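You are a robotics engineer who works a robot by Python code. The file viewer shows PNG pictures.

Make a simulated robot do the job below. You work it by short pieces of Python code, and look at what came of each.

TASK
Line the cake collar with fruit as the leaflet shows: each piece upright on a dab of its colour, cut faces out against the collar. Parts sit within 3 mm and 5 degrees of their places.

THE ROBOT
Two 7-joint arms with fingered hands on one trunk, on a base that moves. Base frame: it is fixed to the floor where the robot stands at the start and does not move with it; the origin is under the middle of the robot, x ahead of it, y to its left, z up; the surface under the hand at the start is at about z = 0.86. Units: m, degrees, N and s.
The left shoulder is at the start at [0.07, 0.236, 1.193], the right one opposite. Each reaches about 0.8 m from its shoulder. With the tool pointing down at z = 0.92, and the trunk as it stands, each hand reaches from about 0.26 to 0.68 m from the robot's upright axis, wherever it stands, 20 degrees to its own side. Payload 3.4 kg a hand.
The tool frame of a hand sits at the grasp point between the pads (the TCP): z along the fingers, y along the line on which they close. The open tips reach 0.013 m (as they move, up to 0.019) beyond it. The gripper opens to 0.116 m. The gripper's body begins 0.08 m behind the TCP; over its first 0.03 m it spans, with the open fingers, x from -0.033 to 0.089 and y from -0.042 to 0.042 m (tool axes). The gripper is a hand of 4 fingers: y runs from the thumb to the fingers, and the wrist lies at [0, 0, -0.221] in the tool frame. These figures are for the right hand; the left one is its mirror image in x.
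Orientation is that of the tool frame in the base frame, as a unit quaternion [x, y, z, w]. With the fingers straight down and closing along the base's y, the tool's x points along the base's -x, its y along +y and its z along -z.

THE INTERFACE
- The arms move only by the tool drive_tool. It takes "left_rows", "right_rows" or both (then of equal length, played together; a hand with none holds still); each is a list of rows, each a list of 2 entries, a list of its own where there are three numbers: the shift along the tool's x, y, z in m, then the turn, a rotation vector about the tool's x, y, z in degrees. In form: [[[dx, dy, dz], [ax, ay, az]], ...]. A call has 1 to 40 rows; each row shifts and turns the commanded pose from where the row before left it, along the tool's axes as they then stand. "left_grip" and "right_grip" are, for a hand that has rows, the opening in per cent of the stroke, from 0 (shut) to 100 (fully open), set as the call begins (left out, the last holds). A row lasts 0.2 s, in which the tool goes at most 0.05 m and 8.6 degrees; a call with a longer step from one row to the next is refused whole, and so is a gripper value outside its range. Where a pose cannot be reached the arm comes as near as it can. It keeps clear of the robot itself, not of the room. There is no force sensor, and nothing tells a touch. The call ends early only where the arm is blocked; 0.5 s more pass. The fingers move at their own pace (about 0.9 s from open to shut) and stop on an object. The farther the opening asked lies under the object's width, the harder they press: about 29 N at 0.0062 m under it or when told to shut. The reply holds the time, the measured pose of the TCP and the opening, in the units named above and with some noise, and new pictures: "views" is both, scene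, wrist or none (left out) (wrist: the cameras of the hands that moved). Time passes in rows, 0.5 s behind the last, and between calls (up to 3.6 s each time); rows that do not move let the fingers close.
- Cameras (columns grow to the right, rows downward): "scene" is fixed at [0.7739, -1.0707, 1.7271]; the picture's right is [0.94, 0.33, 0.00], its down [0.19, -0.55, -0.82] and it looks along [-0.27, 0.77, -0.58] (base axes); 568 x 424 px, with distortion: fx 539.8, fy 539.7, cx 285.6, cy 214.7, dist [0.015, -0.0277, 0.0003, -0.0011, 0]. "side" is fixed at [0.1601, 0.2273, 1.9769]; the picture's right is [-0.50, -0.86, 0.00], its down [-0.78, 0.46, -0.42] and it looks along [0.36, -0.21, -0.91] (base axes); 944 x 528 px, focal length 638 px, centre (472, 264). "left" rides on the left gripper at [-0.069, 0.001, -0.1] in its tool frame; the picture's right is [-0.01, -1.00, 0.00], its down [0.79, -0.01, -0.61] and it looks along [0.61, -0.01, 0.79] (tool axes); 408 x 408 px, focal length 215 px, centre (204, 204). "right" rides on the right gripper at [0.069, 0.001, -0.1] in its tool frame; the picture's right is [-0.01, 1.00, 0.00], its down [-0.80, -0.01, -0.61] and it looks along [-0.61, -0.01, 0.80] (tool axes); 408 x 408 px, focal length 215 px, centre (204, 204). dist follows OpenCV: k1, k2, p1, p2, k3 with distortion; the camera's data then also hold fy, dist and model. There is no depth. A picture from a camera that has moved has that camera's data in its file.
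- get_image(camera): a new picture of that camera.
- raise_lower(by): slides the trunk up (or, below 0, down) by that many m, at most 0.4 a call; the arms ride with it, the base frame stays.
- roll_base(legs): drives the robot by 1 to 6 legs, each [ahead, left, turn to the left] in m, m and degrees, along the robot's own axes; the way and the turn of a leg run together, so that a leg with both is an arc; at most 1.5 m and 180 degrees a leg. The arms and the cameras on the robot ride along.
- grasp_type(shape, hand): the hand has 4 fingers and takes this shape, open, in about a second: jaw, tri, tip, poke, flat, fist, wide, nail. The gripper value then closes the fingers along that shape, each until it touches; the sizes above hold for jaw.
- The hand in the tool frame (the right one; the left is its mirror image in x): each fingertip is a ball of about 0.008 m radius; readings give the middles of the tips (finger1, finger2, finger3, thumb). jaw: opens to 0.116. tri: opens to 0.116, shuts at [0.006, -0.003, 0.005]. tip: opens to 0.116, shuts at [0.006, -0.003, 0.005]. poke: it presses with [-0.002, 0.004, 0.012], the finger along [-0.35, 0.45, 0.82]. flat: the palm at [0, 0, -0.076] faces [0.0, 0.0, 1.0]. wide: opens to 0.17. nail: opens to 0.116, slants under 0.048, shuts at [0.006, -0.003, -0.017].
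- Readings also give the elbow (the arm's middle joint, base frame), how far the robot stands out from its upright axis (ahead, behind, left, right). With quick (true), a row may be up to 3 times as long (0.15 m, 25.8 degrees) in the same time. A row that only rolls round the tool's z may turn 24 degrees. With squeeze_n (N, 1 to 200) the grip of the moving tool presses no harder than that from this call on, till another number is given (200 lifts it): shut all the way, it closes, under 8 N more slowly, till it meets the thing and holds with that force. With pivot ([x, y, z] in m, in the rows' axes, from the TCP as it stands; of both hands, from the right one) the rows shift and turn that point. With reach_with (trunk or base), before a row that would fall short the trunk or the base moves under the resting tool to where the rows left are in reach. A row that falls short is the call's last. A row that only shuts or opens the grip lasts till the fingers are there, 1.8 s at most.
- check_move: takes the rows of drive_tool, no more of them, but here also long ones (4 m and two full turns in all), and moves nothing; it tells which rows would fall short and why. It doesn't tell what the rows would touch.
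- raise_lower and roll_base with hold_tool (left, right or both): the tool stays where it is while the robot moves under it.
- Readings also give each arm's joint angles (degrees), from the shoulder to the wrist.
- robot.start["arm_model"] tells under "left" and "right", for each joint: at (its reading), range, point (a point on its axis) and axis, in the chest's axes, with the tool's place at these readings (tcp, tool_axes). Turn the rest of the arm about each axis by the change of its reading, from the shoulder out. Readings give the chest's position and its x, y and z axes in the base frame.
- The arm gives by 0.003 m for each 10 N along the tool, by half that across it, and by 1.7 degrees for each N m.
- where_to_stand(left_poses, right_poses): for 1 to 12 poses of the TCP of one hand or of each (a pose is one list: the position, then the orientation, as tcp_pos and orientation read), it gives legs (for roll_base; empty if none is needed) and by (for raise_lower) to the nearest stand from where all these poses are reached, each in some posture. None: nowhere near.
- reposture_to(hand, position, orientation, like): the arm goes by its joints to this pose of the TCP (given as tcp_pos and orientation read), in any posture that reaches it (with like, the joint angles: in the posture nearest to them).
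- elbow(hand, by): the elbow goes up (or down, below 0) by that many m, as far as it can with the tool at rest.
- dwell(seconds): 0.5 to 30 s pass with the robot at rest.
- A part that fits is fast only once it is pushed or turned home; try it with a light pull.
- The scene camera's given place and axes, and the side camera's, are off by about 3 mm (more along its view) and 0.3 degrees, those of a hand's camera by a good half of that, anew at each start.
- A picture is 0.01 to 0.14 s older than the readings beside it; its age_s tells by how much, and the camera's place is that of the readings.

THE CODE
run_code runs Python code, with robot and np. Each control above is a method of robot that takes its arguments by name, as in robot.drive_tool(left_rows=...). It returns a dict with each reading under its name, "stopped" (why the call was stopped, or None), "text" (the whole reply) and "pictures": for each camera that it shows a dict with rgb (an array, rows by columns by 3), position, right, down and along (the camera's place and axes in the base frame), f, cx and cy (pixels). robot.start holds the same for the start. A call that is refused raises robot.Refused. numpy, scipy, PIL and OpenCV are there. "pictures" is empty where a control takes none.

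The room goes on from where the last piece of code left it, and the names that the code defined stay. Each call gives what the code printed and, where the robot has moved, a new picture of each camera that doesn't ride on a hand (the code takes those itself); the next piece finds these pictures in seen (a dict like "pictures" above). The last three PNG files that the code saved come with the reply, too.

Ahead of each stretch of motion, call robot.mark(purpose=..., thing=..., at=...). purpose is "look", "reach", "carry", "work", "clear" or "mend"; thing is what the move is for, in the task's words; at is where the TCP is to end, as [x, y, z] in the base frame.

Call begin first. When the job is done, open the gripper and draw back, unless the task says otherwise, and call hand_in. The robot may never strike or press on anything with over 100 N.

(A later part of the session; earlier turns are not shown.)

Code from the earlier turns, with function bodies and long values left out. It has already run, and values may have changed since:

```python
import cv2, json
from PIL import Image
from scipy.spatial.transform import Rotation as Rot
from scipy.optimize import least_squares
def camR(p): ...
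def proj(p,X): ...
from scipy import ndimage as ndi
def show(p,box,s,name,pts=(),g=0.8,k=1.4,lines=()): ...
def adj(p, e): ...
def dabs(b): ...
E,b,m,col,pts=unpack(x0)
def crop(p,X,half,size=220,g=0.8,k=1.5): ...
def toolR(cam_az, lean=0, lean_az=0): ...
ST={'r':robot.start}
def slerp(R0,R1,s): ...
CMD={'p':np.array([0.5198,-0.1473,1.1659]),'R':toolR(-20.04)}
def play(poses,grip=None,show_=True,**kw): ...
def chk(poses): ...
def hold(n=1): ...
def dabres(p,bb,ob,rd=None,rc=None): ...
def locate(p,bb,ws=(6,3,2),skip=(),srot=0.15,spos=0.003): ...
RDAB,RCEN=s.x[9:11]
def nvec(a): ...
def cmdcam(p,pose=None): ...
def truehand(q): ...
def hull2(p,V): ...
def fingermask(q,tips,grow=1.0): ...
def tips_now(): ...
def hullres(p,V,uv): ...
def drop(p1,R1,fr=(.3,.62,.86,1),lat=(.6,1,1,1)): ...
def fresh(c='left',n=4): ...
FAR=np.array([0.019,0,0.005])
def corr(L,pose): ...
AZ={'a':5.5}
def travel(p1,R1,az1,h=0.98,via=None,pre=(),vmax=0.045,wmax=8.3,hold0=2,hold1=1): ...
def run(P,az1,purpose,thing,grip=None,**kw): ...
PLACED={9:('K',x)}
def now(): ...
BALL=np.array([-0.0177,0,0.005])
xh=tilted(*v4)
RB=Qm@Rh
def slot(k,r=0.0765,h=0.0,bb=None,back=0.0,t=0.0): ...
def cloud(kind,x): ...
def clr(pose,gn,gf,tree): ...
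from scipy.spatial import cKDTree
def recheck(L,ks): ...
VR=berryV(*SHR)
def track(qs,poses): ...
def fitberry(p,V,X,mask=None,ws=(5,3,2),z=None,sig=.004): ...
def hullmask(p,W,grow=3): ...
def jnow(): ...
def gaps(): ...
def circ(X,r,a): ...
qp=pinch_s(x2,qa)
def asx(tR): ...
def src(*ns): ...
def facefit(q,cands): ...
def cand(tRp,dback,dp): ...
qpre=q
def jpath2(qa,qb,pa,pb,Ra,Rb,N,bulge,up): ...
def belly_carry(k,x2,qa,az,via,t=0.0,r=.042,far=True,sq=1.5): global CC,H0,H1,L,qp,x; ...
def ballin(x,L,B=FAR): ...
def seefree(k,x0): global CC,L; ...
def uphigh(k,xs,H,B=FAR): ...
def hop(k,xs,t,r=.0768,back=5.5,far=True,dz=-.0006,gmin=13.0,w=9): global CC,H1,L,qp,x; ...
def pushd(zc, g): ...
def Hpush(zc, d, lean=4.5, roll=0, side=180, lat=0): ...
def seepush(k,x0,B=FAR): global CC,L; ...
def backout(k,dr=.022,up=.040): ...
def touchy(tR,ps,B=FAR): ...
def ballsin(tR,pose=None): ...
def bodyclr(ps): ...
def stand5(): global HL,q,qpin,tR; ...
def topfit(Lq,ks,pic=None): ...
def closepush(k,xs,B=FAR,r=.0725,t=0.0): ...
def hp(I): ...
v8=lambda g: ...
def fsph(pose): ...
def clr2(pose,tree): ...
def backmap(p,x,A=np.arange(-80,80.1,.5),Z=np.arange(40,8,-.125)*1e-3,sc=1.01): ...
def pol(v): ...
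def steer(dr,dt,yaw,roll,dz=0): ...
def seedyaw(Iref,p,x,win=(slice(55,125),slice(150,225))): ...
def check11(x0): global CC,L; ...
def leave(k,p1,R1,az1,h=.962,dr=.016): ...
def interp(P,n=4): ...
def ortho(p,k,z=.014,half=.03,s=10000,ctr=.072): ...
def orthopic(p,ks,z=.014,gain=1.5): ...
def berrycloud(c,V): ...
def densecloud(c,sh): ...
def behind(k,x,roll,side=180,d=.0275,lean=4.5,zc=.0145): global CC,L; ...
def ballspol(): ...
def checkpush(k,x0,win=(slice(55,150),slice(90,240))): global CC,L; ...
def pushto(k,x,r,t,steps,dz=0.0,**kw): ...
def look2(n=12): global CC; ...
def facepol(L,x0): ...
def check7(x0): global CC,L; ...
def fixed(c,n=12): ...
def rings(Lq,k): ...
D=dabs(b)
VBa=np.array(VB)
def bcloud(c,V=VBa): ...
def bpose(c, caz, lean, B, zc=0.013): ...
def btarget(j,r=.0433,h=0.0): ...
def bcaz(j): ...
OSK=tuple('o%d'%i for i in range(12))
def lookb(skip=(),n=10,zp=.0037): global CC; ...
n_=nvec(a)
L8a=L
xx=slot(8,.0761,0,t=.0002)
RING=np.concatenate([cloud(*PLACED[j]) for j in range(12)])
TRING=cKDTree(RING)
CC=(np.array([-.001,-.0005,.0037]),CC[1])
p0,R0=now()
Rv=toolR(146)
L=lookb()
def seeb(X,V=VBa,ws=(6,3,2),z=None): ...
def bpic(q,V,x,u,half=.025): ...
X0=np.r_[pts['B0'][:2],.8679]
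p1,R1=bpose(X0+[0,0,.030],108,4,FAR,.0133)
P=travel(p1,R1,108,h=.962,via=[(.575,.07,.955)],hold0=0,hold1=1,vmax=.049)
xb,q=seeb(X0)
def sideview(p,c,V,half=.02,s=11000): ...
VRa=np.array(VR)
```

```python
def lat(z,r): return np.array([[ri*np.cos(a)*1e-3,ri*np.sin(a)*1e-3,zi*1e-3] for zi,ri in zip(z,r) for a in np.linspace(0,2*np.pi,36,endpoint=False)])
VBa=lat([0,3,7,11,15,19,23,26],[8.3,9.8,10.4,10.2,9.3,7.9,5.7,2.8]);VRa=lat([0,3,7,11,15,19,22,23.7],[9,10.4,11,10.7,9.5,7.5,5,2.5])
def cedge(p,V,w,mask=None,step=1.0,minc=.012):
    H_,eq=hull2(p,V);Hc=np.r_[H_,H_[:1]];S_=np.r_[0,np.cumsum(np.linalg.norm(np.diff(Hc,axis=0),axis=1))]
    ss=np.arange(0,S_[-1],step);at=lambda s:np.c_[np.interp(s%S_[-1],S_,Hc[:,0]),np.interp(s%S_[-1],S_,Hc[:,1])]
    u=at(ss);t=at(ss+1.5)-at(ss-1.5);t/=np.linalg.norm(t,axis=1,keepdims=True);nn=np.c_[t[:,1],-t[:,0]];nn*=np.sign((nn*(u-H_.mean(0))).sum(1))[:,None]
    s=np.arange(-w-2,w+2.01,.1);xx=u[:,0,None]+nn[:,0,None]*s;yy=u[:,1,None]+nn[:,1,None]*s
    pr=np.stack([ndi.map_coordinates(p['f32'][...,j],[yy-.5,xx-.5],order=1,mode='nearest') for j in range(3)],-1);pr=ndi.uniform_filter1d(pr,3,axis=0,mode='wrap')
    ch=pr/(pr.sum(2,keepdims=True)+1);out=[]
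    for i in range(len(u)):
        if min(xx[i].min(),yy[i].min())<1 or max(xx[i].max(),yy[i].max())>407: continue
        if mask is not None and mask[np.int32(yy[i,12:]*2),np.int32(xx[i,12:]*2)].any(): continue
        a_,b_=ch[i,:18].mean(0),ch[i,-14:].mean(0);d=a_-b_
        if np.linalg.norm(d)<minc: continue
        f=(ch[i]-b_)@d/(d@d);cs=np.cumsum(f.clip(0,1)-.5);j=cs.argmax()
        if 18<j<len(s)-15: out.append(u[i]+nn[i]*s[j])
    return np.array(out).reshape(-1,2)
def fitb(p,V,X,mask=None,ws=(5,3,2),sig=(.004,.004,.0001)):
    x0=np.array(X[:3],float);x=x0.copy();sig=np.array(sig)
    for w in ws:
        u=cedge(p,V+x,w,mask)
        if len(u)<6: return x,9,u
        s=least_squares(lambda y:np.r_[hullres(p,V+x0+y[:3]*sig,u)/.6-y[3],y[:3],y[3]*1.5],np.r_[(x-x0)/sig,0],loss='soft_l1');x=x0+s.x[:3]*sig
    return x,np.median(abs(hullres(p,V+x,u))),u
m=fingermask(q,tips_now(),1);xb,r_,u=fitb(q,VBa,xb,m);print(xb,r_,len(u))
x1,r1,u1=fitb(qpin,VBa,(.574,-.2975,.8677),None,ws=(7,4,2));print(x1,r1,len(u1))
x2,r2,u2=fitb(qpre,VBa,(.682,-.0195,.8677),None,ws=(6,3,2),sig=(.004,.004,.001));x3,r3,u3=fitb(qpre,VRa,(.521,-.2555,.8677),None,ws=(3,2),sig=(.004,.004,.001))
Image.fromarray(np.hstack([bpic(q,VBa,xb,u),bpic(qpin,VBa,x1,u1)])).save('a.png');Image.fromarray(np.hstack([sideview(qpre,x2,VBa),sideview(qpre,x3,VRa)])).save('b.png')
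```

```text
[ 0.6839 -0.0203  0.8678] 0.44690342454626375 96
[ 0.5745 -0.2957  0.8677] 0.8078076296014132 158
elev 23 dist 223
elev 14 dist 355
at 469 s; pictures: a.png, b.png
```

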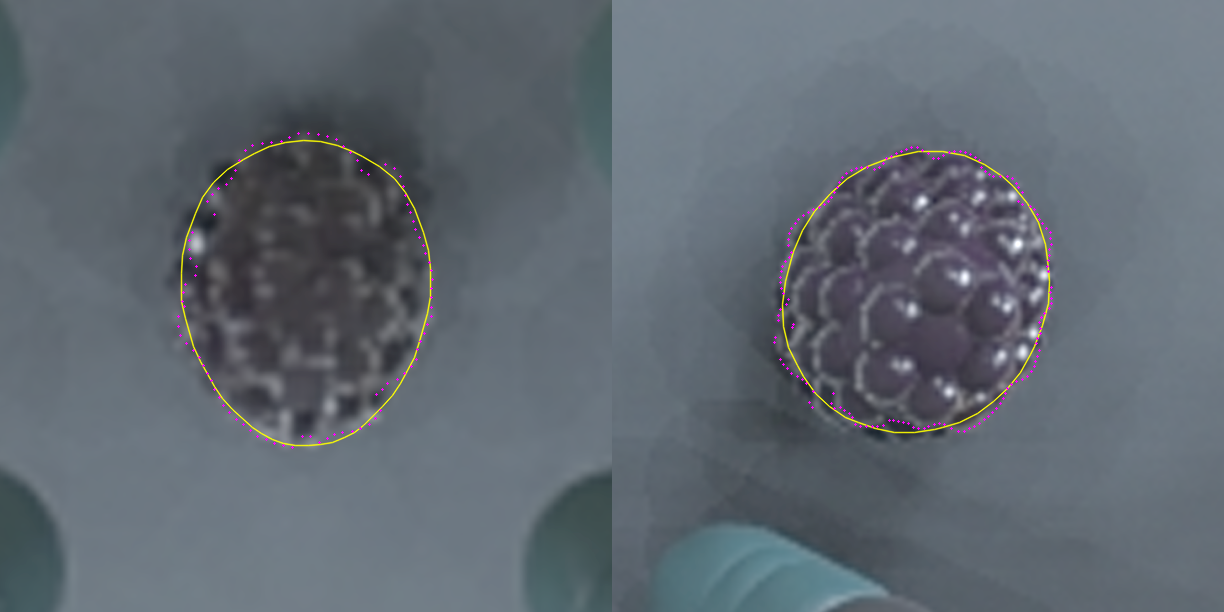

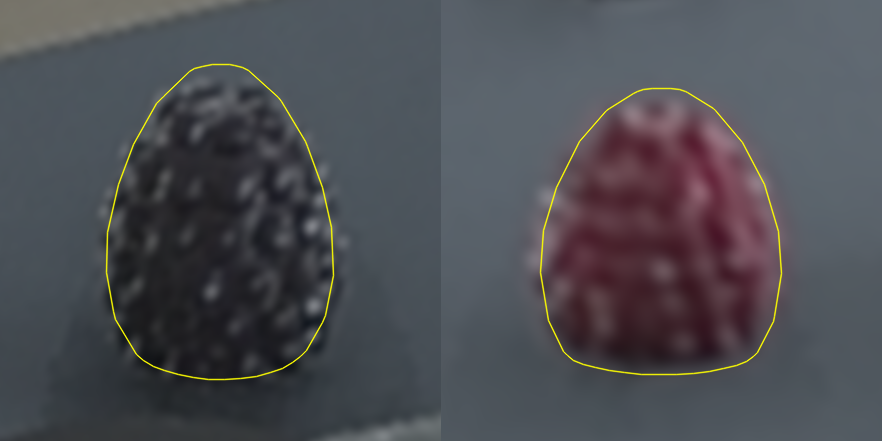

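```python
VBa=lat([0,3,7,11,14.6,18.4,22.2,25.1],[8.4,10.,10.6,10.4,9.5,8.1,5.9,3.]);VRa=lat([0,3,7,10.6,14.4,18.2,21,22.7],[9.1,10.6,11.2,10.9,9.7,7.7,5.2,2.7])
TBS={j:cKDTree(bcloud(np.array(D['b%d'%j]),VBa)) for j in range(4)}
def seeb(X,V=None,ws=(5,3,2),z=None):
    V=VBa if V is None else V
    q=cmdcam(fresh('left',8));m=fingermask(q,tips_now(),1);z=.8679-.3*(ST['p'][2]-CMD['p'][2]) if z is None else z
    x,r_,u=fitb(q,V,np.r_[X[:2],z],m,ws=ws);print('berry',(x*1000).round(1),'med %.2f'%r_,len(u))
    Image.fromarray(np.hstack([bpic(q,V,x,u),show(q,(0,0,408,408),1.5,None)])).save('a.png');return x,q
def brel(x,B,pose=None):
    t,R=now() if pose is None else pose;T=np.array(tips_now())[:,:3];c=T[[1,2]].mean(0) if B is FAR else T[[0,3]].mean(0);c=np.array([B[0],c[1],B[2]])
    d=t+R@c-x;ex=R[:,0]*[1,1,0];ex/=np.linalg.norm(ex);ey=R[:,1]*[1,1,0];ey/=np.linalg.norm(ey);return np.round([d@ex*1000,d@ey*1000,d[2]*1000],1)
xb,r_,u=fitb(q,VBa,xb,m);print(xb)
p1,R1=bpose(xb,108,3,FAR,.0123)
run(drop(p1,R1),108,'reach','blackberry')
xb2,qa_=seeb(xb);print('balls rel berry (tool x, y, height)',brel(xb2,FAR),gaps())
```

```text
[ 0.684  -0.0206  0.8678]
t 470.4 stop None p [ 0.6776 -0.0031  0.8848] camaz 107.91 z [ 0.0156 -0.0534 -0.9985] w 0.0302 q [88.7, 84.6, -103.4, 91.2, -88.5, 72.9, 52.2] base [0.065, -0.2343, -28.1] chest [0.0699, -0.2361, 1.1925]
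   err mm [-0.5 -0.8  0.7] deg [-0.21  0.03 -0.09]
berry [685.  -21.8 867.7] med 0.46 114
balls rel berry (tool x, y, height) [-1.5  0.7 12.4] (np.float64(32.2), np.float64(32.3))
at 470 s; pictures: scene, side, a.png
```

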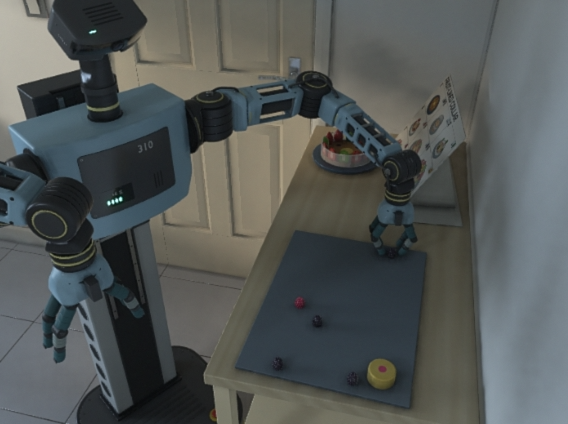

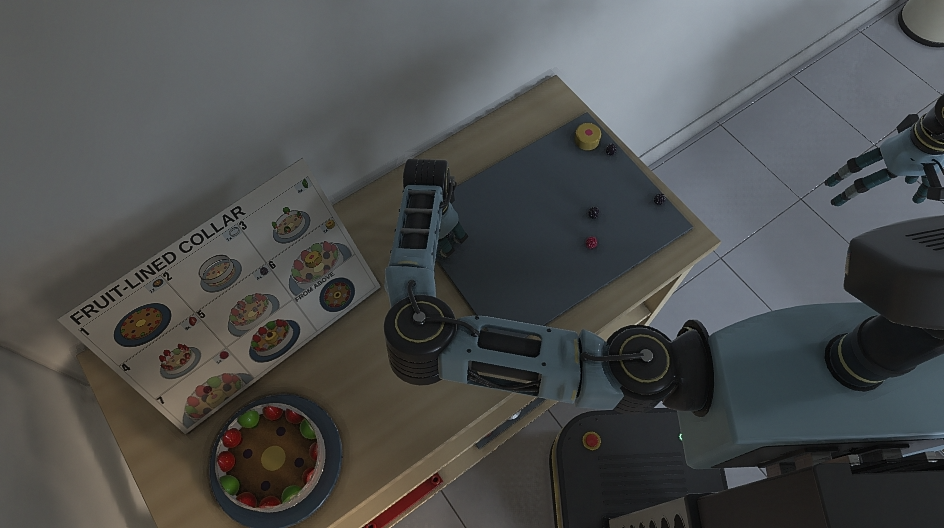

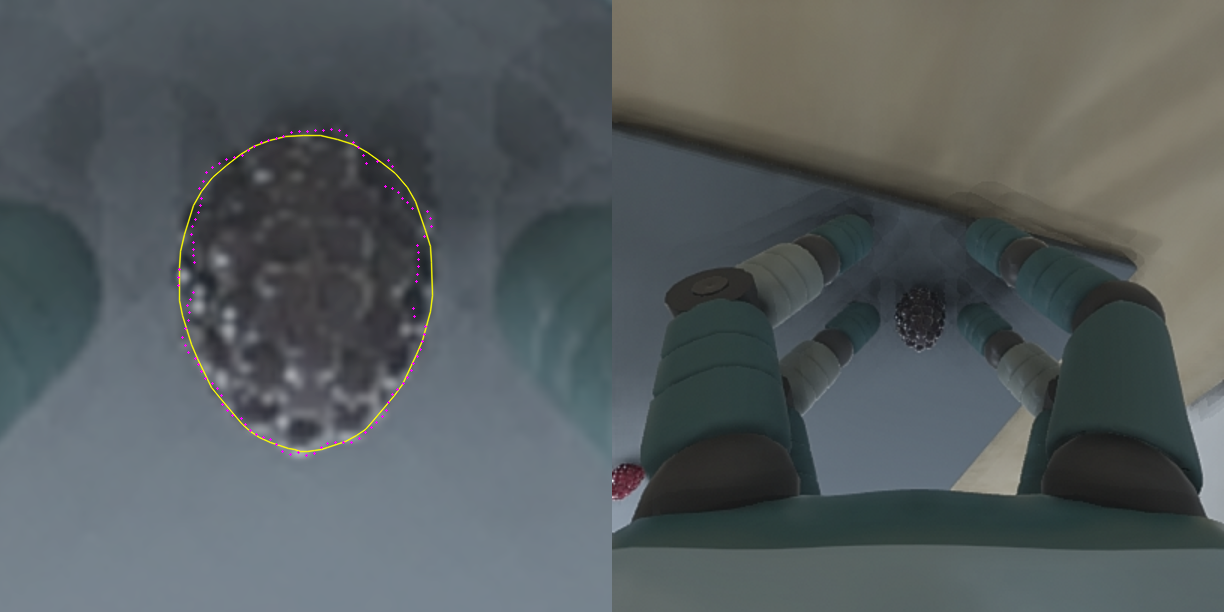

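```python
def bslip(qa,qb,Hb):
    c=proj(cmdcam(qa),CMD['p']+CMD['R']@Hb+[0,0,.012])[0];s=6
    def cut(q,h):
        M=np.array([[s,0,-s*(c[0]-h)],[0,s,-s*(c[1]-h)]],float);g=cv2.warpAffine(np.log(q['f32'][...,0]+10).astype(np.float32),M,(2*h*s,2*h*s),flags=cv2.INTER_CUBIC);return (g-ndi.gaussian_filter(g,12)).astype(np.float32)
    r=cv2.matchTemplate(cut(qb,18),cut(qa,11),cv2.TM_CCOEFF_NORMED);j=np.unravel_index(r.argmax(),r.shape);d=np.array([j[1]-7*s,j[0]-7*s])/s
    print('slip px',d.round(2),'ncc %.2f'%r.max());return np.linalg.norm(d),r.max()
def bpol(x,j):
    n=nvec(b[3]+np.radians(45+90*j));t=np.array([-n[1],n[0],0]);d=x-b[:3];return 'b%d r %.1f t %.1f h %.1f'%(j,d@n*1000,d@t*1000,d[2]*1000)
def hpose(X,Hb,R): return np.array(X)-CC[0]-CC[1]@R@Hb,R
def berry_carry(j,x,qa,lean,psi,via,B,w=13,hov=.028):
    global Hb,qp,L,xh,RB
    jj=1 if B is FAR else 0
    robot.mark(purpose='reach',thing='blackberry',at=[float(c) for c in CMD['p']]);play(hold(1),grip=w/1.16,show_=False)
    g0=gaps();print('pinch',g0);qp=cmdcam(fresh('left',4));p0,R0=now();Hb=R0.T@(x-p0);bslip(qa,qp,Hb)
    run([(p0+[0,0,.003],R0),(p0+[0,0,.008],R0)],AZ['a'],'carry','blackberry',show_=False)
    q=cmdcam(fresh('left',4));d,ncc=bslip(qp,q,Hb);g=gaps();print('lifted',g)
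    if d>2.5 or ncc<.4 or g[jj]<w+1.8 or g[jj]<g0[jj]-2:
        print('HOLD DOUBTFUL');Image.fromarray(np.hstack([show(qp,(140,110,270,240),4.7,None),show(q,(140,110,270,240),4.7,None)])).save('a.png');return False
    caz=bcaz(j)+psi;RB=bpose(btarget(j),caz,lean,B)[1];p1,R1=hpose(btarget(j,h=hov),Hb,RB)
    run(travel(p1,R1,caz,h=.962,via=via,vmax=.049),caz,'carry','blackberry')
    L=lookb(skip=BSK,n=6);th=truehand(L);x0=th[0]+th[1]@Hb;m=fingermask(L,tips_now(),1);xh,r_,u=fitb(L,VBa,x0,m,ws=(4,2),sig=(.0015,.0015,.0012))
    print(bpol(x0,j),'->',bpol(xh,j),'med %.2f'%r_,len(u),gaps());bslip(qp,L,Hb)
    Image.fromarray(np.hstack([bpic(L,VBa,xh,u),show(L,(0,0,408,408),1.5,None)])).save('a.png')
    if len(u)<20 or np.linalg.norm(xh-x0)>.004 or gaps()[jj]<w+1: print('ODD');return False
    Hb=th[1].T@(xh-th[0]);return True
def berry_down(j,B,r=.0433):
    global L,xh
    p1,R1=hpose(btarget(j,r,h=.0001),Hb,RB)
    oth=[TBS[o] for o in range(4) if 'b%d'%o in BSK];ps=(p1+CC[0],R1);print('clear',clr(ps,*gaps(),TRING),clr(ps,25,25,TRING).min(),[float(clr(ps,25,25,t).min()) for t in oth])
    run(drop(p1,R1,fr=(.3,.66,.9,1),lat=(.7,1,1,1)),AZ['a'],'carry','blackberry')
    L=lookb(skip=BSK+('b%d'%j,),n=6);th=truehand(L);x0=th[0]+th[1]@Hb;m=fingermask(L,tips_now(),1);xh,r_,u=fitb(L,VBa,x0,m,ws=(3,2),sig=(.001,.001,.0007))
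    print(bpol(x0,j),'->',bpol(xh,j),'med %.2f'%r_,len(u),gaps())
    Image.fromarray(np.hstack([bpic(L,VBa,xh,u),show(L,(0,0,408,408),1.5,None)])).save('b.png')
BSK=();CC=(np.array([-.0012,-.0004,.0037]),Rot.from_rotvec(np.radians([-.15,0,-.1])).as_matrix())
if berry_carry(0,xb2,qa_,3,-4,[(.575,.07,.96)],FAR): berry_down(0,FAR)
```

```text
pinch (np.float64(10.6), np.float64(19.6))
slip px [-0.67  0.  ] ncc 0.58
slip px [0. 0.] ncc 0.89
lifted (np.float64(9.6), np.float64(19.6))
t 475.9 stop None p [0.4766 0.4205 0.9281] camaz 136.21 z [ 0.0326 -0.0368 -0.9988] w 0.0158 q [100.6, 122.2, -98.2, 54.6, -92.1, 87.2, 6.9] base [0.065, -0.2343, -28.1] chest [0.0697, -0.2346, 1.1937]
   err mm [ 0.9  2.4 -0.8] deg [-0.03  0.3  -0.25]
corr [-0.7  0.   1.7] [-0.16  0.07 -0.27] rms 0.22 ['c', 'b0', 'b1', 'b2', 'b3']
b0 r 43.4 t 0.6 h 25.9 -> b0 r 45.0 t -0.8 h 24.1 med 0.87 75 (np.float64(9.6), np.float64(17.8))
slip px [0.5 0. ] ncc 0.44
clear [31.2 24.7  7.5  6.1] 3.7 []
t 477.2 stop None p [0.4753 0.4208 0.9062] camaz 136.21 z [ 0.0326 -0.0368 -0.9988] w 0.0158 q [102.7, 122.0, -103.1, 53.2, -91.1, 84.0, 6.1] base [0.065, -0.2343, -28.1] chest [0.0698, -0.2345, 1.1937]
   err mm [0.4 1.  1.3] deg [-0.03  0.3  -0.25]
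corr [-1.3 -0.1  3.7] [-0.16  0.08 -0.27] rms 0.09 ['b2']
b0 r 42.9 t -0.5 h 2.1 -> b0 r 43.4 t -0.3 h 2.0 med 0.61 74 (np.float64(9.6), np.float64(17.8))
at 477 s; pictures: scene, side, a.png, b.png
```

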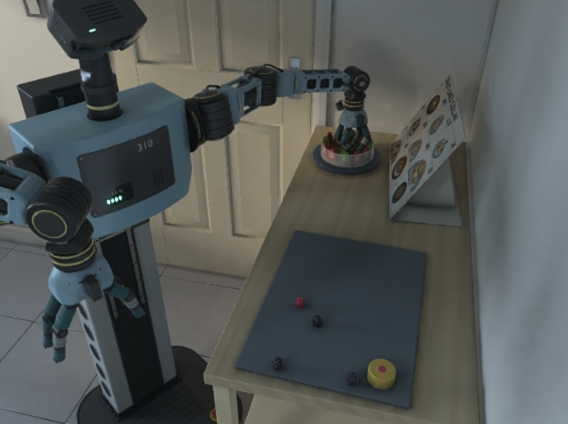

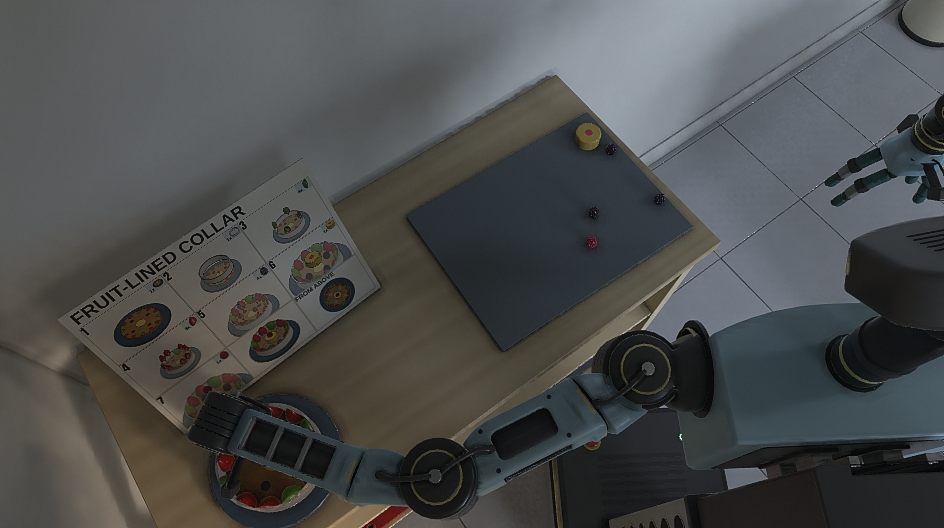

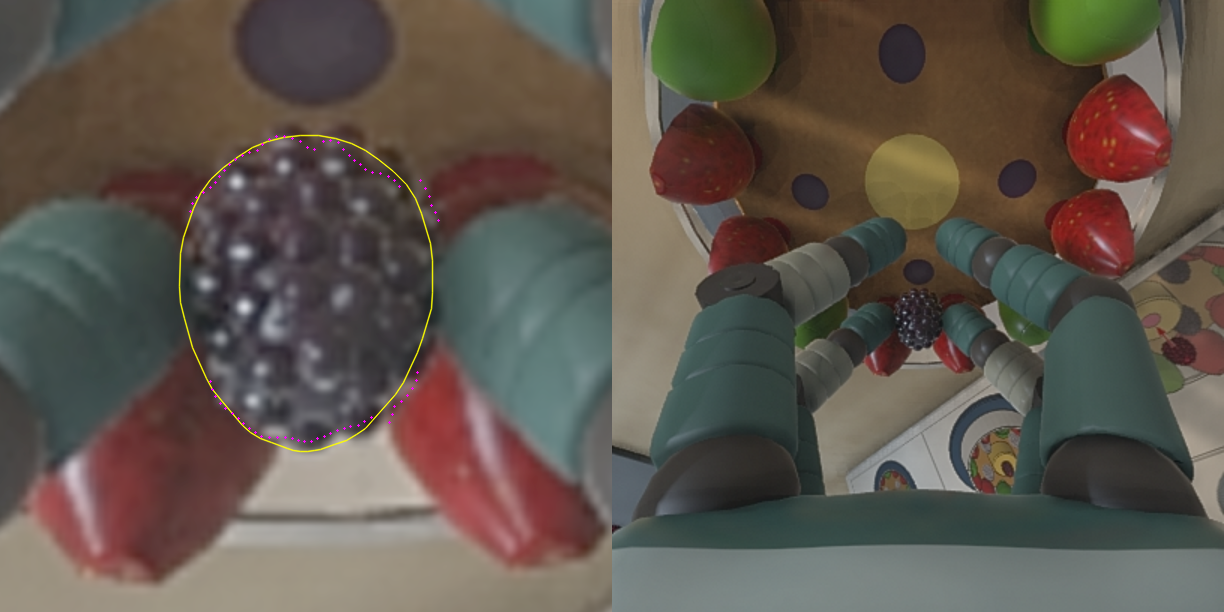

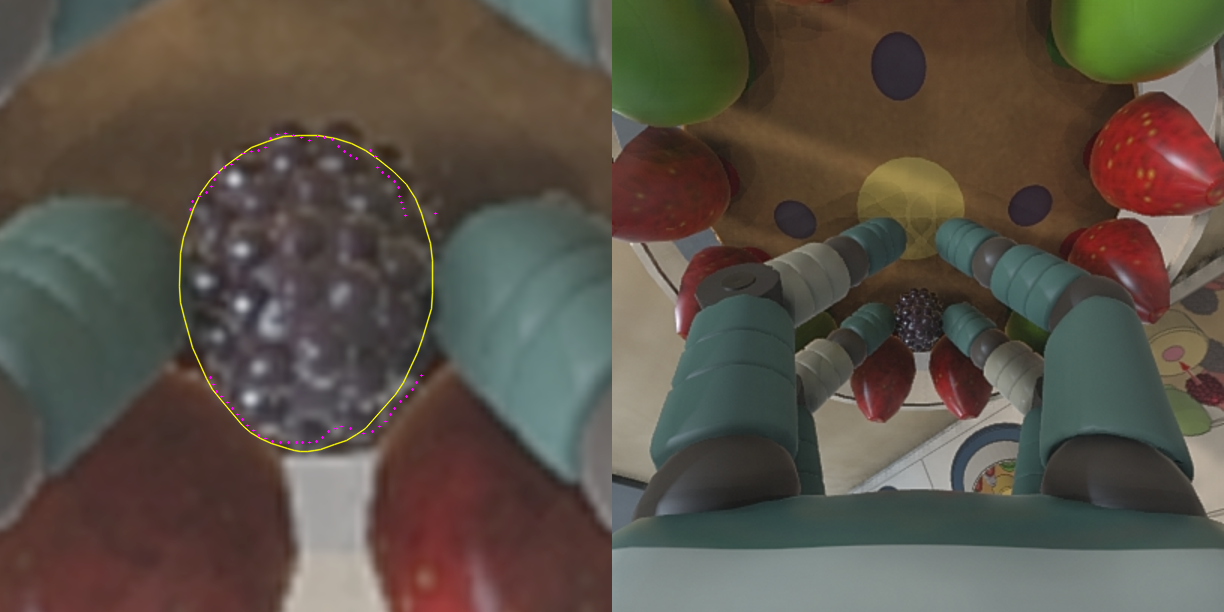

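```python
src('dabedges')
A=fresh('left',10);g=cmdcam(A,(CMD['p']+np.array([-.001,-.0002,.003]),CC[1]@CMD['R']))
for ws in ((6,3,2),(9,5,3,2),(4,3,2)):
    L,info,ob=locate(g,b,spos=.002,srot=.12,skip=OSK+('b0',),ws=ws);print(ws,corr(L,now())[0]*1000,info['rms'],info['n'])
def dabpic(L,scale=2.2):
    im=np.ascontiguousarray(show(L,(0,0,408,408),scale,None))
    for k_,c in dabs(b).items():
        if k_[0]=='o': continue
        r=RCEN if k_=='c' else RDAB;u=proj(L,np.array(c)+r*np.c_[np.cos(np.linspace(0,6.283,40)),np.sin(np.linspace(0,6.283,40)),np.zeros(40)])*scale
        cv2.polylines(im,[np.int32(u*16)],True,(0,255,255),1,cv2.LINE_AA,4)
    return im
Image.fromarray(dabpic(L)).save('a.png')
```

```text
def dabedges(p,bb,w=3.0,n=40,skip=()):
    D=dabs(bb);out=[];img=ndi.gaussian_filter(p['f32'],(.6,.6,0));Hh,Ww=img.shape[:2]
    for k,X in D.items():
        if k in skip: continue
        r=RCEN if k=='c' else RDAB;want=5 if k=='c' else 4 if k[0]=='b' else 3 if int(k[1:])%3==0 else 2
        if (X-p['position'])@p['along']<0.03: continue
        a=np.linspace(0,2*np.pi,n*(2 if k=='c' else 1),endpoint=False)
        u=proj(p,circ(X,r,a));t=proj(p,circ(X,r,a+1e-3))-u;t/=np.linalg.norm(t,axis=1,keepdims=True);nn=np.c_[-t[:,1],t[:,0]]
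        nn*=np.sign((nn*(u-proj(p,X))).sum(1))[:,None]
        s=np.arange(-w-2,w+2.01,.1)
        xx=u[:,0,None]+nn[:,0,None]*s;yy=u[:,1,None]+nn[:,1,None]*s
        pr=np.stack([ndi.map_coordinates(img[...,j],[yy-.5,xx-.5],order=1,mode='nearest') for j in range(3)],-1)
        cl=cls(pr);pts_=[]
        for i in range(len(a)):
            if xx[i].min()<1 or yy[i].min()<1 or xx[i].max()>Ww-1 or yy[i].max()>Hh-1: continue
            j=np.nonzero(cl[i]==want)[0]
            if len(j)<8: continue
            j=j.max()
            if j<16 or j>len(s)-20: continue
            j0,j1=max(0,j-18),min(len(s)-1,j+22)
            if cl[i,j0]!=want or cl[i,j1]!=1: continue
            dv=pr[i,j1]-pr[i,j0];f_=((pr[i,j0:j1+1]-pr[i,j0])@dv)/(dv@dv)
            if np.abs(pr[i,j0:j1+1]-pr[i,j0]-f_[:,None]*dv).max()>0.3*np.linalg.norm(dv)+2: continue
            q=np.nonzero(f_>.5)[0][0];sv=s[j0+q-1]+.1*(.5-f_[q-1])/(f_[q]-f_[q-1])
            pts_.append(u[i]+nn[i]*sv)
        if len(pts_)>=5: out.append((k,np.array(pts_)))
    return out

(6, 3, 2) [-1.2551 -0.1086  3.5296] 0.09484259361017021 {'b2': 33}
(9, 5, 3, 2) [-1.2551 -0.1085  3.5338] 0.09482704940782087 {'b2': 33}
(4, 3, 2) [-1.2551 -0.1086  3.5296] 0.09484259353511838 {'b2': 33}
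at 477 s; pictures: a.png
```

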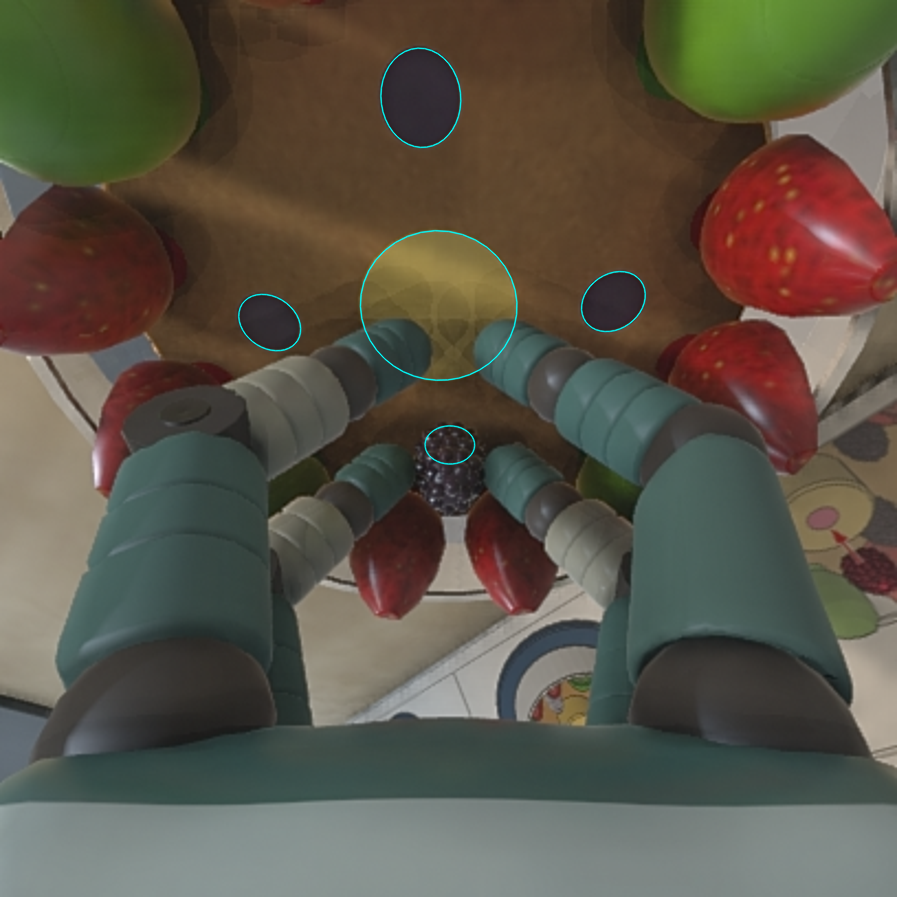

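```python
def dabedges2(p,keys,w,mask):
    out=[];img=ndi.gaussian_filter(p['f32'],(.5,.5,0));D_=dabs(b)
    for k in keys:
        X=D_[k];r=RCEN if k=='c' else RDAB;a=np.linspace(0,2*np.pi,80 if k=='c' else 40,endpoint=False)
        if (X-p['position'])@p['along']<0.03: continue
        u=proj(p,circ(X,r,a));t=proj(p,circ(X,r,a+1e-3))-u;t/=np.linalg.norm(t,axis=1,keepdims=True);nn=np.c_[-t[:,1],t[:,0]];nn*=np.sign((nn*(u-proj(p,X))).sum(1))[:,None]
        s=np.arange(-w-2,w+2.01,.1);xx=u[:,0,None]+nn[:,0,None]*s;yy=u[:,1,None]+nn[:,1,None]*s
        pr=np.stack([ndi.map_coordinates(img[...,j],[yy-.5,xx-.5],order=1,mode='nearest') for j in range(3)],-1);o=[]
        for i in range(len(a)):
            if min(xx[i].min(),yy[i].min())<1 or max(xx[i].max(),yy[i].max())>407 or mask[np.int32(yy[i]*2),np.int32(xx[i]*2)].any(): continue
            A_,B_=pr[i,:10].mean(0),pr[i,-10:].mean(0);ca,cb=A_/A_.sum(),B_/B_.sum()
            if not (cb[0]>cb[1]>cb[2] and cb[0]-cb[2]>.1): continue
            if k=='c' and ca[1]-ca[0]<cb[1]-cb[0]+.03: continue
            if k!='c' and ca[2]<cb[2]+.07: continue
            f=(pr[i,:,1]/pr[i].sum(1)-pr[i,:,0]/pr[i].sum(1)) if k=='c' else pr[i,:,2]-.6*pr[i,:,0]
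            j=int(np.argmax(-np.gradient(ndi.gaussian_filter1d(f,3))[15:-15]))+15;A_,B_=pr[i,j-15],pr[i,j+14];dv=B_-A_;g=((pr[i,j-15:j+15]-A_)@dv)/(dv@dv+1e-9);qq=np.nonzero(g>.5)[0]
            if len(qq)==0 or qq[0]==0 or j<=16 or j>=len(s)-17: continue
            qq=qq[0];o.append(u[i]+nn[i]*(s[j-15+qq-1]+.1*(.5-g[qq-1])/(g[qq]-g[qq-1])))
        if len(o)>=6: out.append((k,np.array(o)))
    return out
def lookb(skip=(),n=10,zp=.0034,extra=None):
    global CC
    A=fresh('left',n);pose=now();c0=CC[0].copy();c0[2]=zp;p=cmdcam(A,(pose[0]+c0,CC[1]@pose[1]));keys=[k for k in ('c','b0','b1','b2','b3') if k not in skip]
    m=fingermask(p,tips_now(),1)
    for o in BPLACED.values(): m=m|hullmask(p,VBa+o,2)
    if extra is not None: m=m|hullmask(p,extra(truehand(p)),3)
    R=camR(p);sg=np.array([.002,.002,.0008]);z=np.zeros(6);ee=lambda z:np.r_[R@(z[:3]*sg),z[3:]*np.radians(.12)]
    for w in (5,3,2):
        ob=dabedges2(adj(p,ee(z)),keys,w,m)
        if not ob: break
        s=least_squares(lambda z:np.r_[dabres(adj(p,ee(z)),b,ob)/.6,z],z,loss='soft_l1');z=s.x
    L=adj(p,ee(z));CC=corr(L,pose);print('corr',(CC[0]*1000).round(1),np.degrees(Rot.from_matrix(CC[1]).as_rotvec()).round(2),'rms %.2f'%(np.sqrt(np.mean(s.fun[:-6]**2))*.6 if ob else 9),{k:len(u) for k,u in ob});return L
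BPLACED={}
La=lookb(skip=('b0',));qh=La
nb=nvec(b[3]+np.radians(45));p0,R0=now()
run([(p0+nb*.0006+[0,0,-.002],R0),(p0+nb*.0008+[0,0,-.003],R0)],AZ['a'],'carry','blackberry')
def seeb_cake(j,x0,free=False):
    global L
    L=lookb(skip=BSK+('b%d'%j,),n=8);m=fingermask(L,tips_now(),1);x,r_,u=fitb(L,VBa,np.r_[x0[:2],b[2]],m,ws=(4,2.5),sig=(.003,.003,.0001));print(bpol(x,j),'med %.2f'%r_,len(u),gaps())
    Image.fromarray(np.hstack([bpic(L,VBa,x,u),cv2.resize(dabpic(L),(612,612))])).save('a.png');return x
xc=seeb_cake(0,btarget(0));bslip(qh,L,Hb);th=truehand(L);print(bpol(th[0]+th[1]@Hb,0),brel(xc,FAR,th))
```

```text
corr [-1.2 -0.1  3.1] [-0.18  0.1  -0.24] rms 0.16 {'c': 48, 'b1': 37, 'b2': 40, 'b3': 27}
t 477.9 stop None p [0.4753 0.4202 0.9023] camaz 136.21 z [ 0.0326 -0.0368 -0.9988] w 0.0158 q [102.9, 122.3, -103.7, 53.8, -91.1, 83.5, 6.4] base [0.065, -0.2343, -28.1] chest [0.0698, -0.2345, 1.1937]
   err mm [-0.2  0.9  0.4] deg [-0.03  0.3  -0.25]
corr [-2.  -1.1  3. ] [-0.21  0.12 -0.26] rms 0.14 {'c': 48, 'b1': 38, 'b2': 40, 'b3': 27}
b0 r 42.7 t -0.9 h -0.0 med 0.48 74 (np.float64(9.6), np.float64(17.8))
slip px [0. 0.] ncc 0.90
b0 r 43.8 t -1.8 h -1.6 [-2.1  0.  12.7]
at 478 s; pictures: scene, side, a.png
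```

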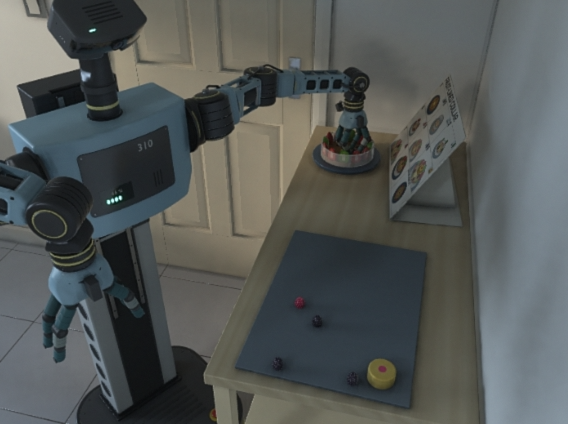

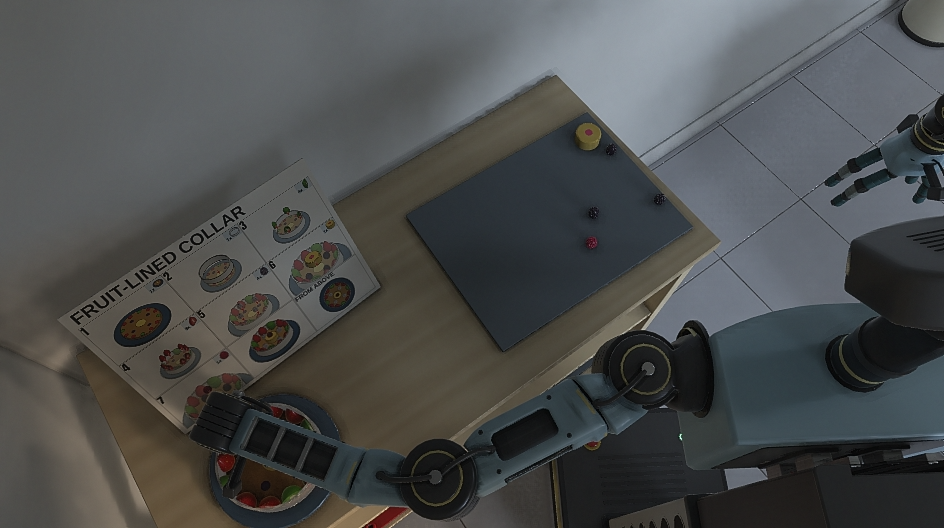

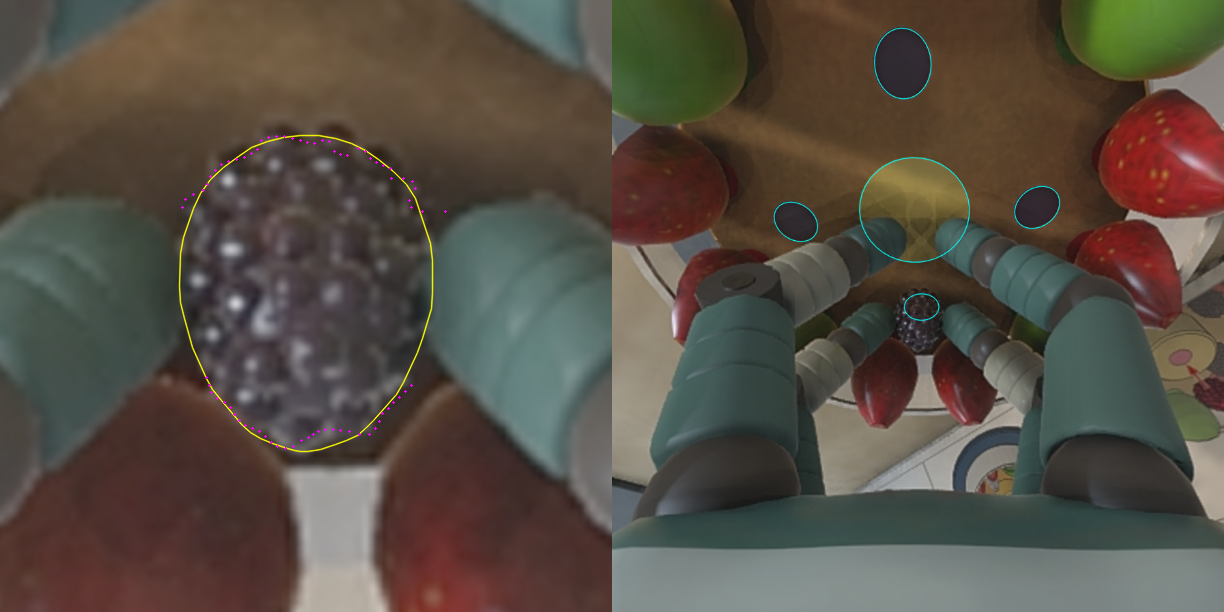

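```python
def bfine(j,x,r=.0438,dz=0.0):
    d=btarget(j,r)-x;d[2]=dz;print('fine',(d*1000).round(1));run([(CMD['p']+d,CMD['R'])],AZ['a'],'carry','blackberry',show_=False);return seeb_cake(j,x+d)
def brelease(j,x,w=25):
    robot.mark(purpose='clear',thing='blackberry',at=[float(v) for v in CMD['p']]);play(hold(1),grip=w/1.16,show_=False);return seeb_cake(j,x)
xc=bfine(0,xc)
th=truehand(L);print(clr(th,25,25,TRING))
if np.linalg.norm((xc-btarget(0,.0438))[:2])<.0013: xc=brelease(0,xc);recheck(L,[0,1,2,3])
```

```text
fine [1.4 0.  0. ]
corr [-2.3 -0.6  3. ] [-0.22  0.14 -0.26] rms 0.16 {'c': 48, 'b1': 39, 'b2': 40, 'b3': 28}
b0 r 43.3 t -0.1 h -0.0 med 0.54 74 (np.float64(9.6), np.float64(17.8))
[25.2 18.4  3.7  2.7]
corr [-2.1 -0.4  3.1] [-0.22  0.14 -0.26] rms 0.15 {'c': 57, 'b1': 31, 'b2': 40, 'b3': 27}
b0 r 43.2 t 0.7 h -0.0 med 0.46 88 (np.float64(23.1), np.float64(23.9))
  check K o0 r 76.2 t 1.1 h 0.0 dyaw -0.2 tilt out 0.0 side 0.0 rms 0.16 n 7
  check S o1 r 77.9 t 0.4 h 0.0 dyaw 0.4 tilt out 0.0 side -0.0 rms 0.10 n 96
  check S o2 r 77.2 t -0.2 h 0.0 dyaw -4.5 tilt out 0.0 side 0.0 rms 0.21 n 85
  check K o3 r 78.3 t -0.4 h 0.0 dyaw -0.6 tilt out -0.0 side -0.0 rms 0.10 n 9
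at 479 s; pictures: scene, side, a.png
```

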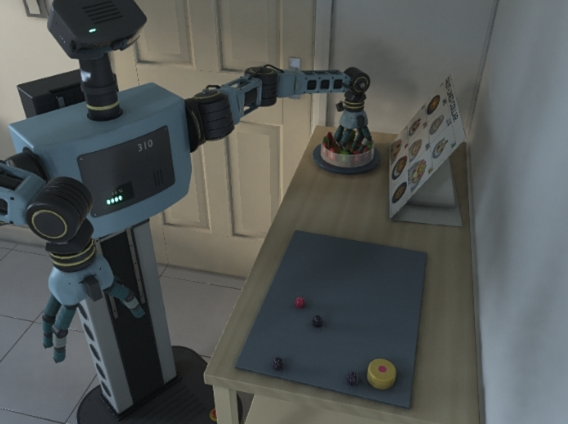

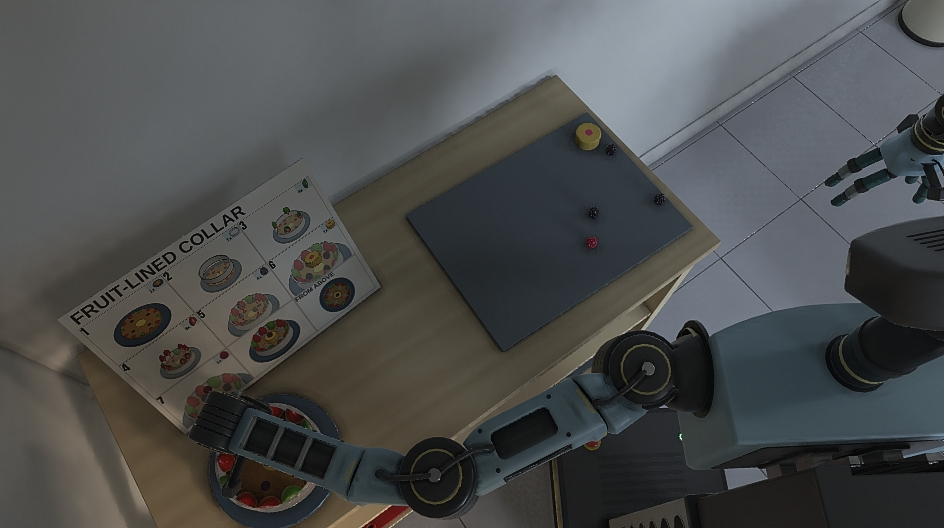

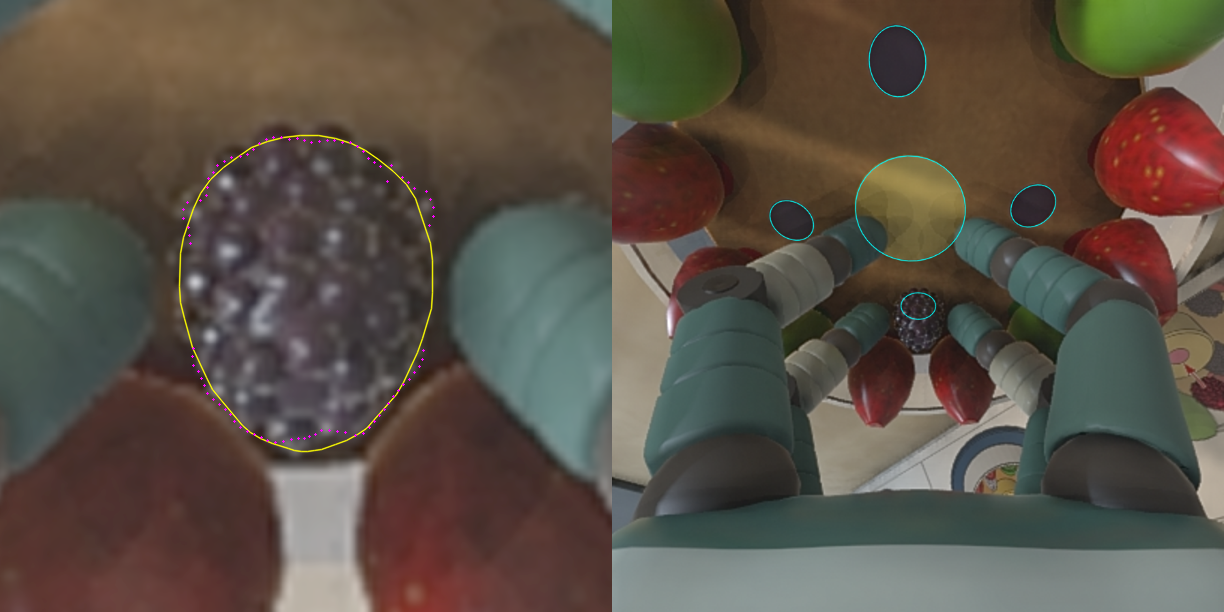

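```python
BPLACED[0]=xc.copy();BSK=('b0',);TBS[0]=cKDTree(bcloud(xc,VBa))
def bgo(X,caz,lean,B,via,zc=.0123,hov=.030,thing='blackberry',**kw):
    p0,R0=now();pre=[(p0+[0,0,.005],R0),(p0+[0,0,.020],R0)];p1,R1=bpose(np.r_[X[:2],.8679+hov],caz,lean,B,zc)
    P=travel(p1,R1,caz,h=.962,via=via,pre=pre,hold0=1,hold1=1,vmax=.049);ps=bpose(np.r_[X[:2],.8679],caz,lean,B,zc);t=chk(P+[ps]);o=track(jnow(),P+[ps])
    g=gaps();cl=min(min(clr((p+CC[0],R),*g,TRING).min(),*[clr((p+CC[0],R),*g,TBS[o_]).min() for o_ in BPLACED]) for p,R in interp(P)[7:]);print(len(P),t[:80],'J4max',max(a_[0][3] for a_ in o).round(),o[-1][0].round(),'clear',cl)
    if 'every row' not in t or cl<1.5: return None
    run(P,caz,'reach',thing,**kw);return True
X1=np.array([.5745,-.2957,.8679])
if bgo(X1,95,3,BALL,[(.55,.03,.962)]): xb,q=seeb(X1,ws=(7,4,2))
```

```text
22 every row is in reach J4max 125.0 [  86.   39. -100.   93.  -94.   81.   88.] clear 10.0
t 484.7 stop None p [ 0.5747 -0.3143  0.9156] camaz 95.03 z [-0.0051  0.0507 -0.9987] w 0.0246 q [90.0, 40.1, -99.4, 95.9, -91.0, 83.5, 88.8] base [0.065, -0.2343, -28.1] chest [0.0708, -0.2374, 1.1936]
   err mm [-1.4 -0.7  1.3] deg [-0.08  0.03  0.03]
berry [ 576.1 -295.1  867.5] med 0.52 106
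at 485 s; pictures: scene, side, a.png
```

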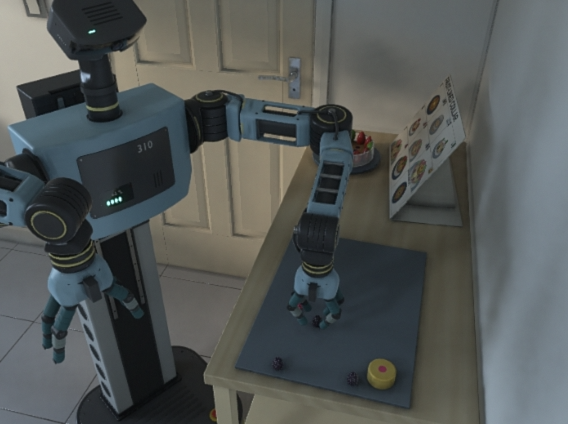

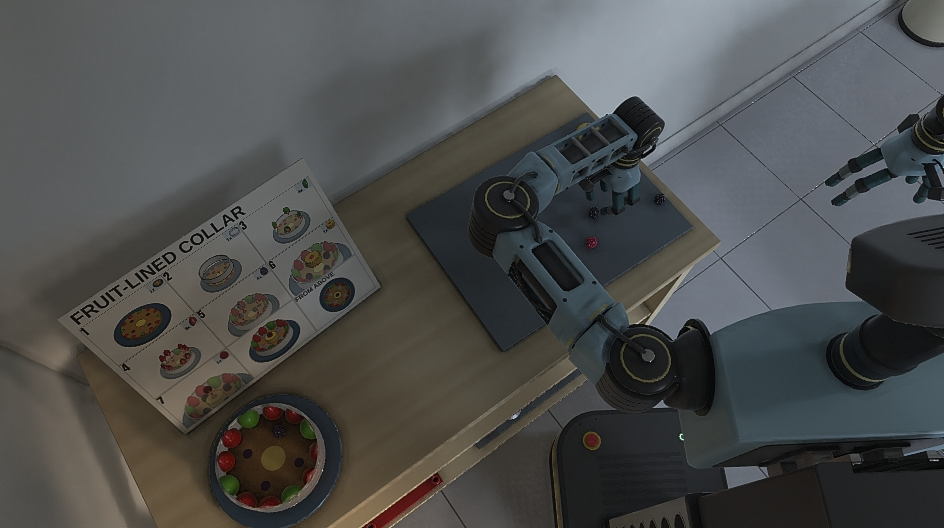

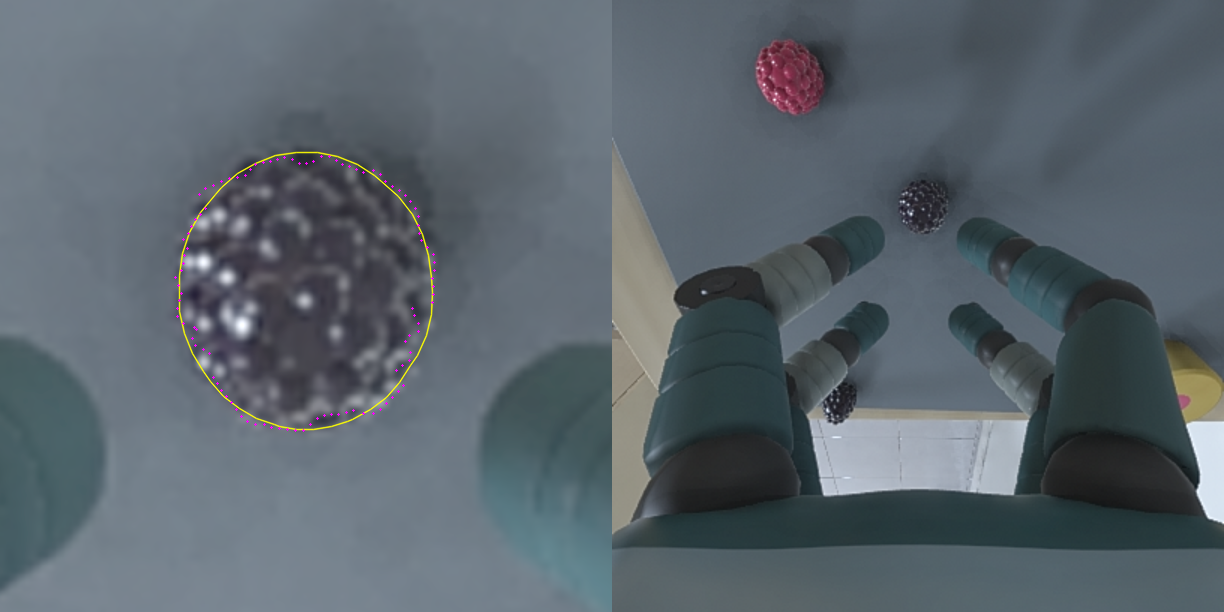

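```python
def bdown(xb,caz,lean,B,off=0.0,zc=.0123,V=None,thing='blackberry',w=32):
    p1,R1=bpose(np.r_[xb[:2],.8678],caz,lean,B,zc);p1=p1+R1[:,0]*[1,1,0]*off
    run(drop(p1,R1,fr=(.2,.55,.86,1)),caz,'reach',thing,grip=w)
    x,q=seeb(xb,V);print('balls rel berry (tool x, y, height)',brel(x,B),gaps());return x,q
xb2,qa_=bdown(xb,95,3,BALL,.001)
```

```text
t 485.9 stop None p [ 0.5782 -0.3149  0.886 ] camaz 95.03 z [-0.0051  0.0507 -0.9987] w 0.0322 q [86.9, 39.3, -100.7, 93.9, -93.4, 80.4, 88.2] base [0.065, -0.2343, -28.1] chest [0.0708, -0.2374, 1.1936]
   err mm [ 0.5 -0.9  1.8] deg [-0.08  0.03  0.03]
berry [ 574.6 -295.9  867.3] med 0.51 130
balls rel berry (tool x, y, height) [ 0.3 -1.4 12.8] (np.float64(31.7), np.float64(32.6))
at 486 s; pictures: scene, side, a.png
```

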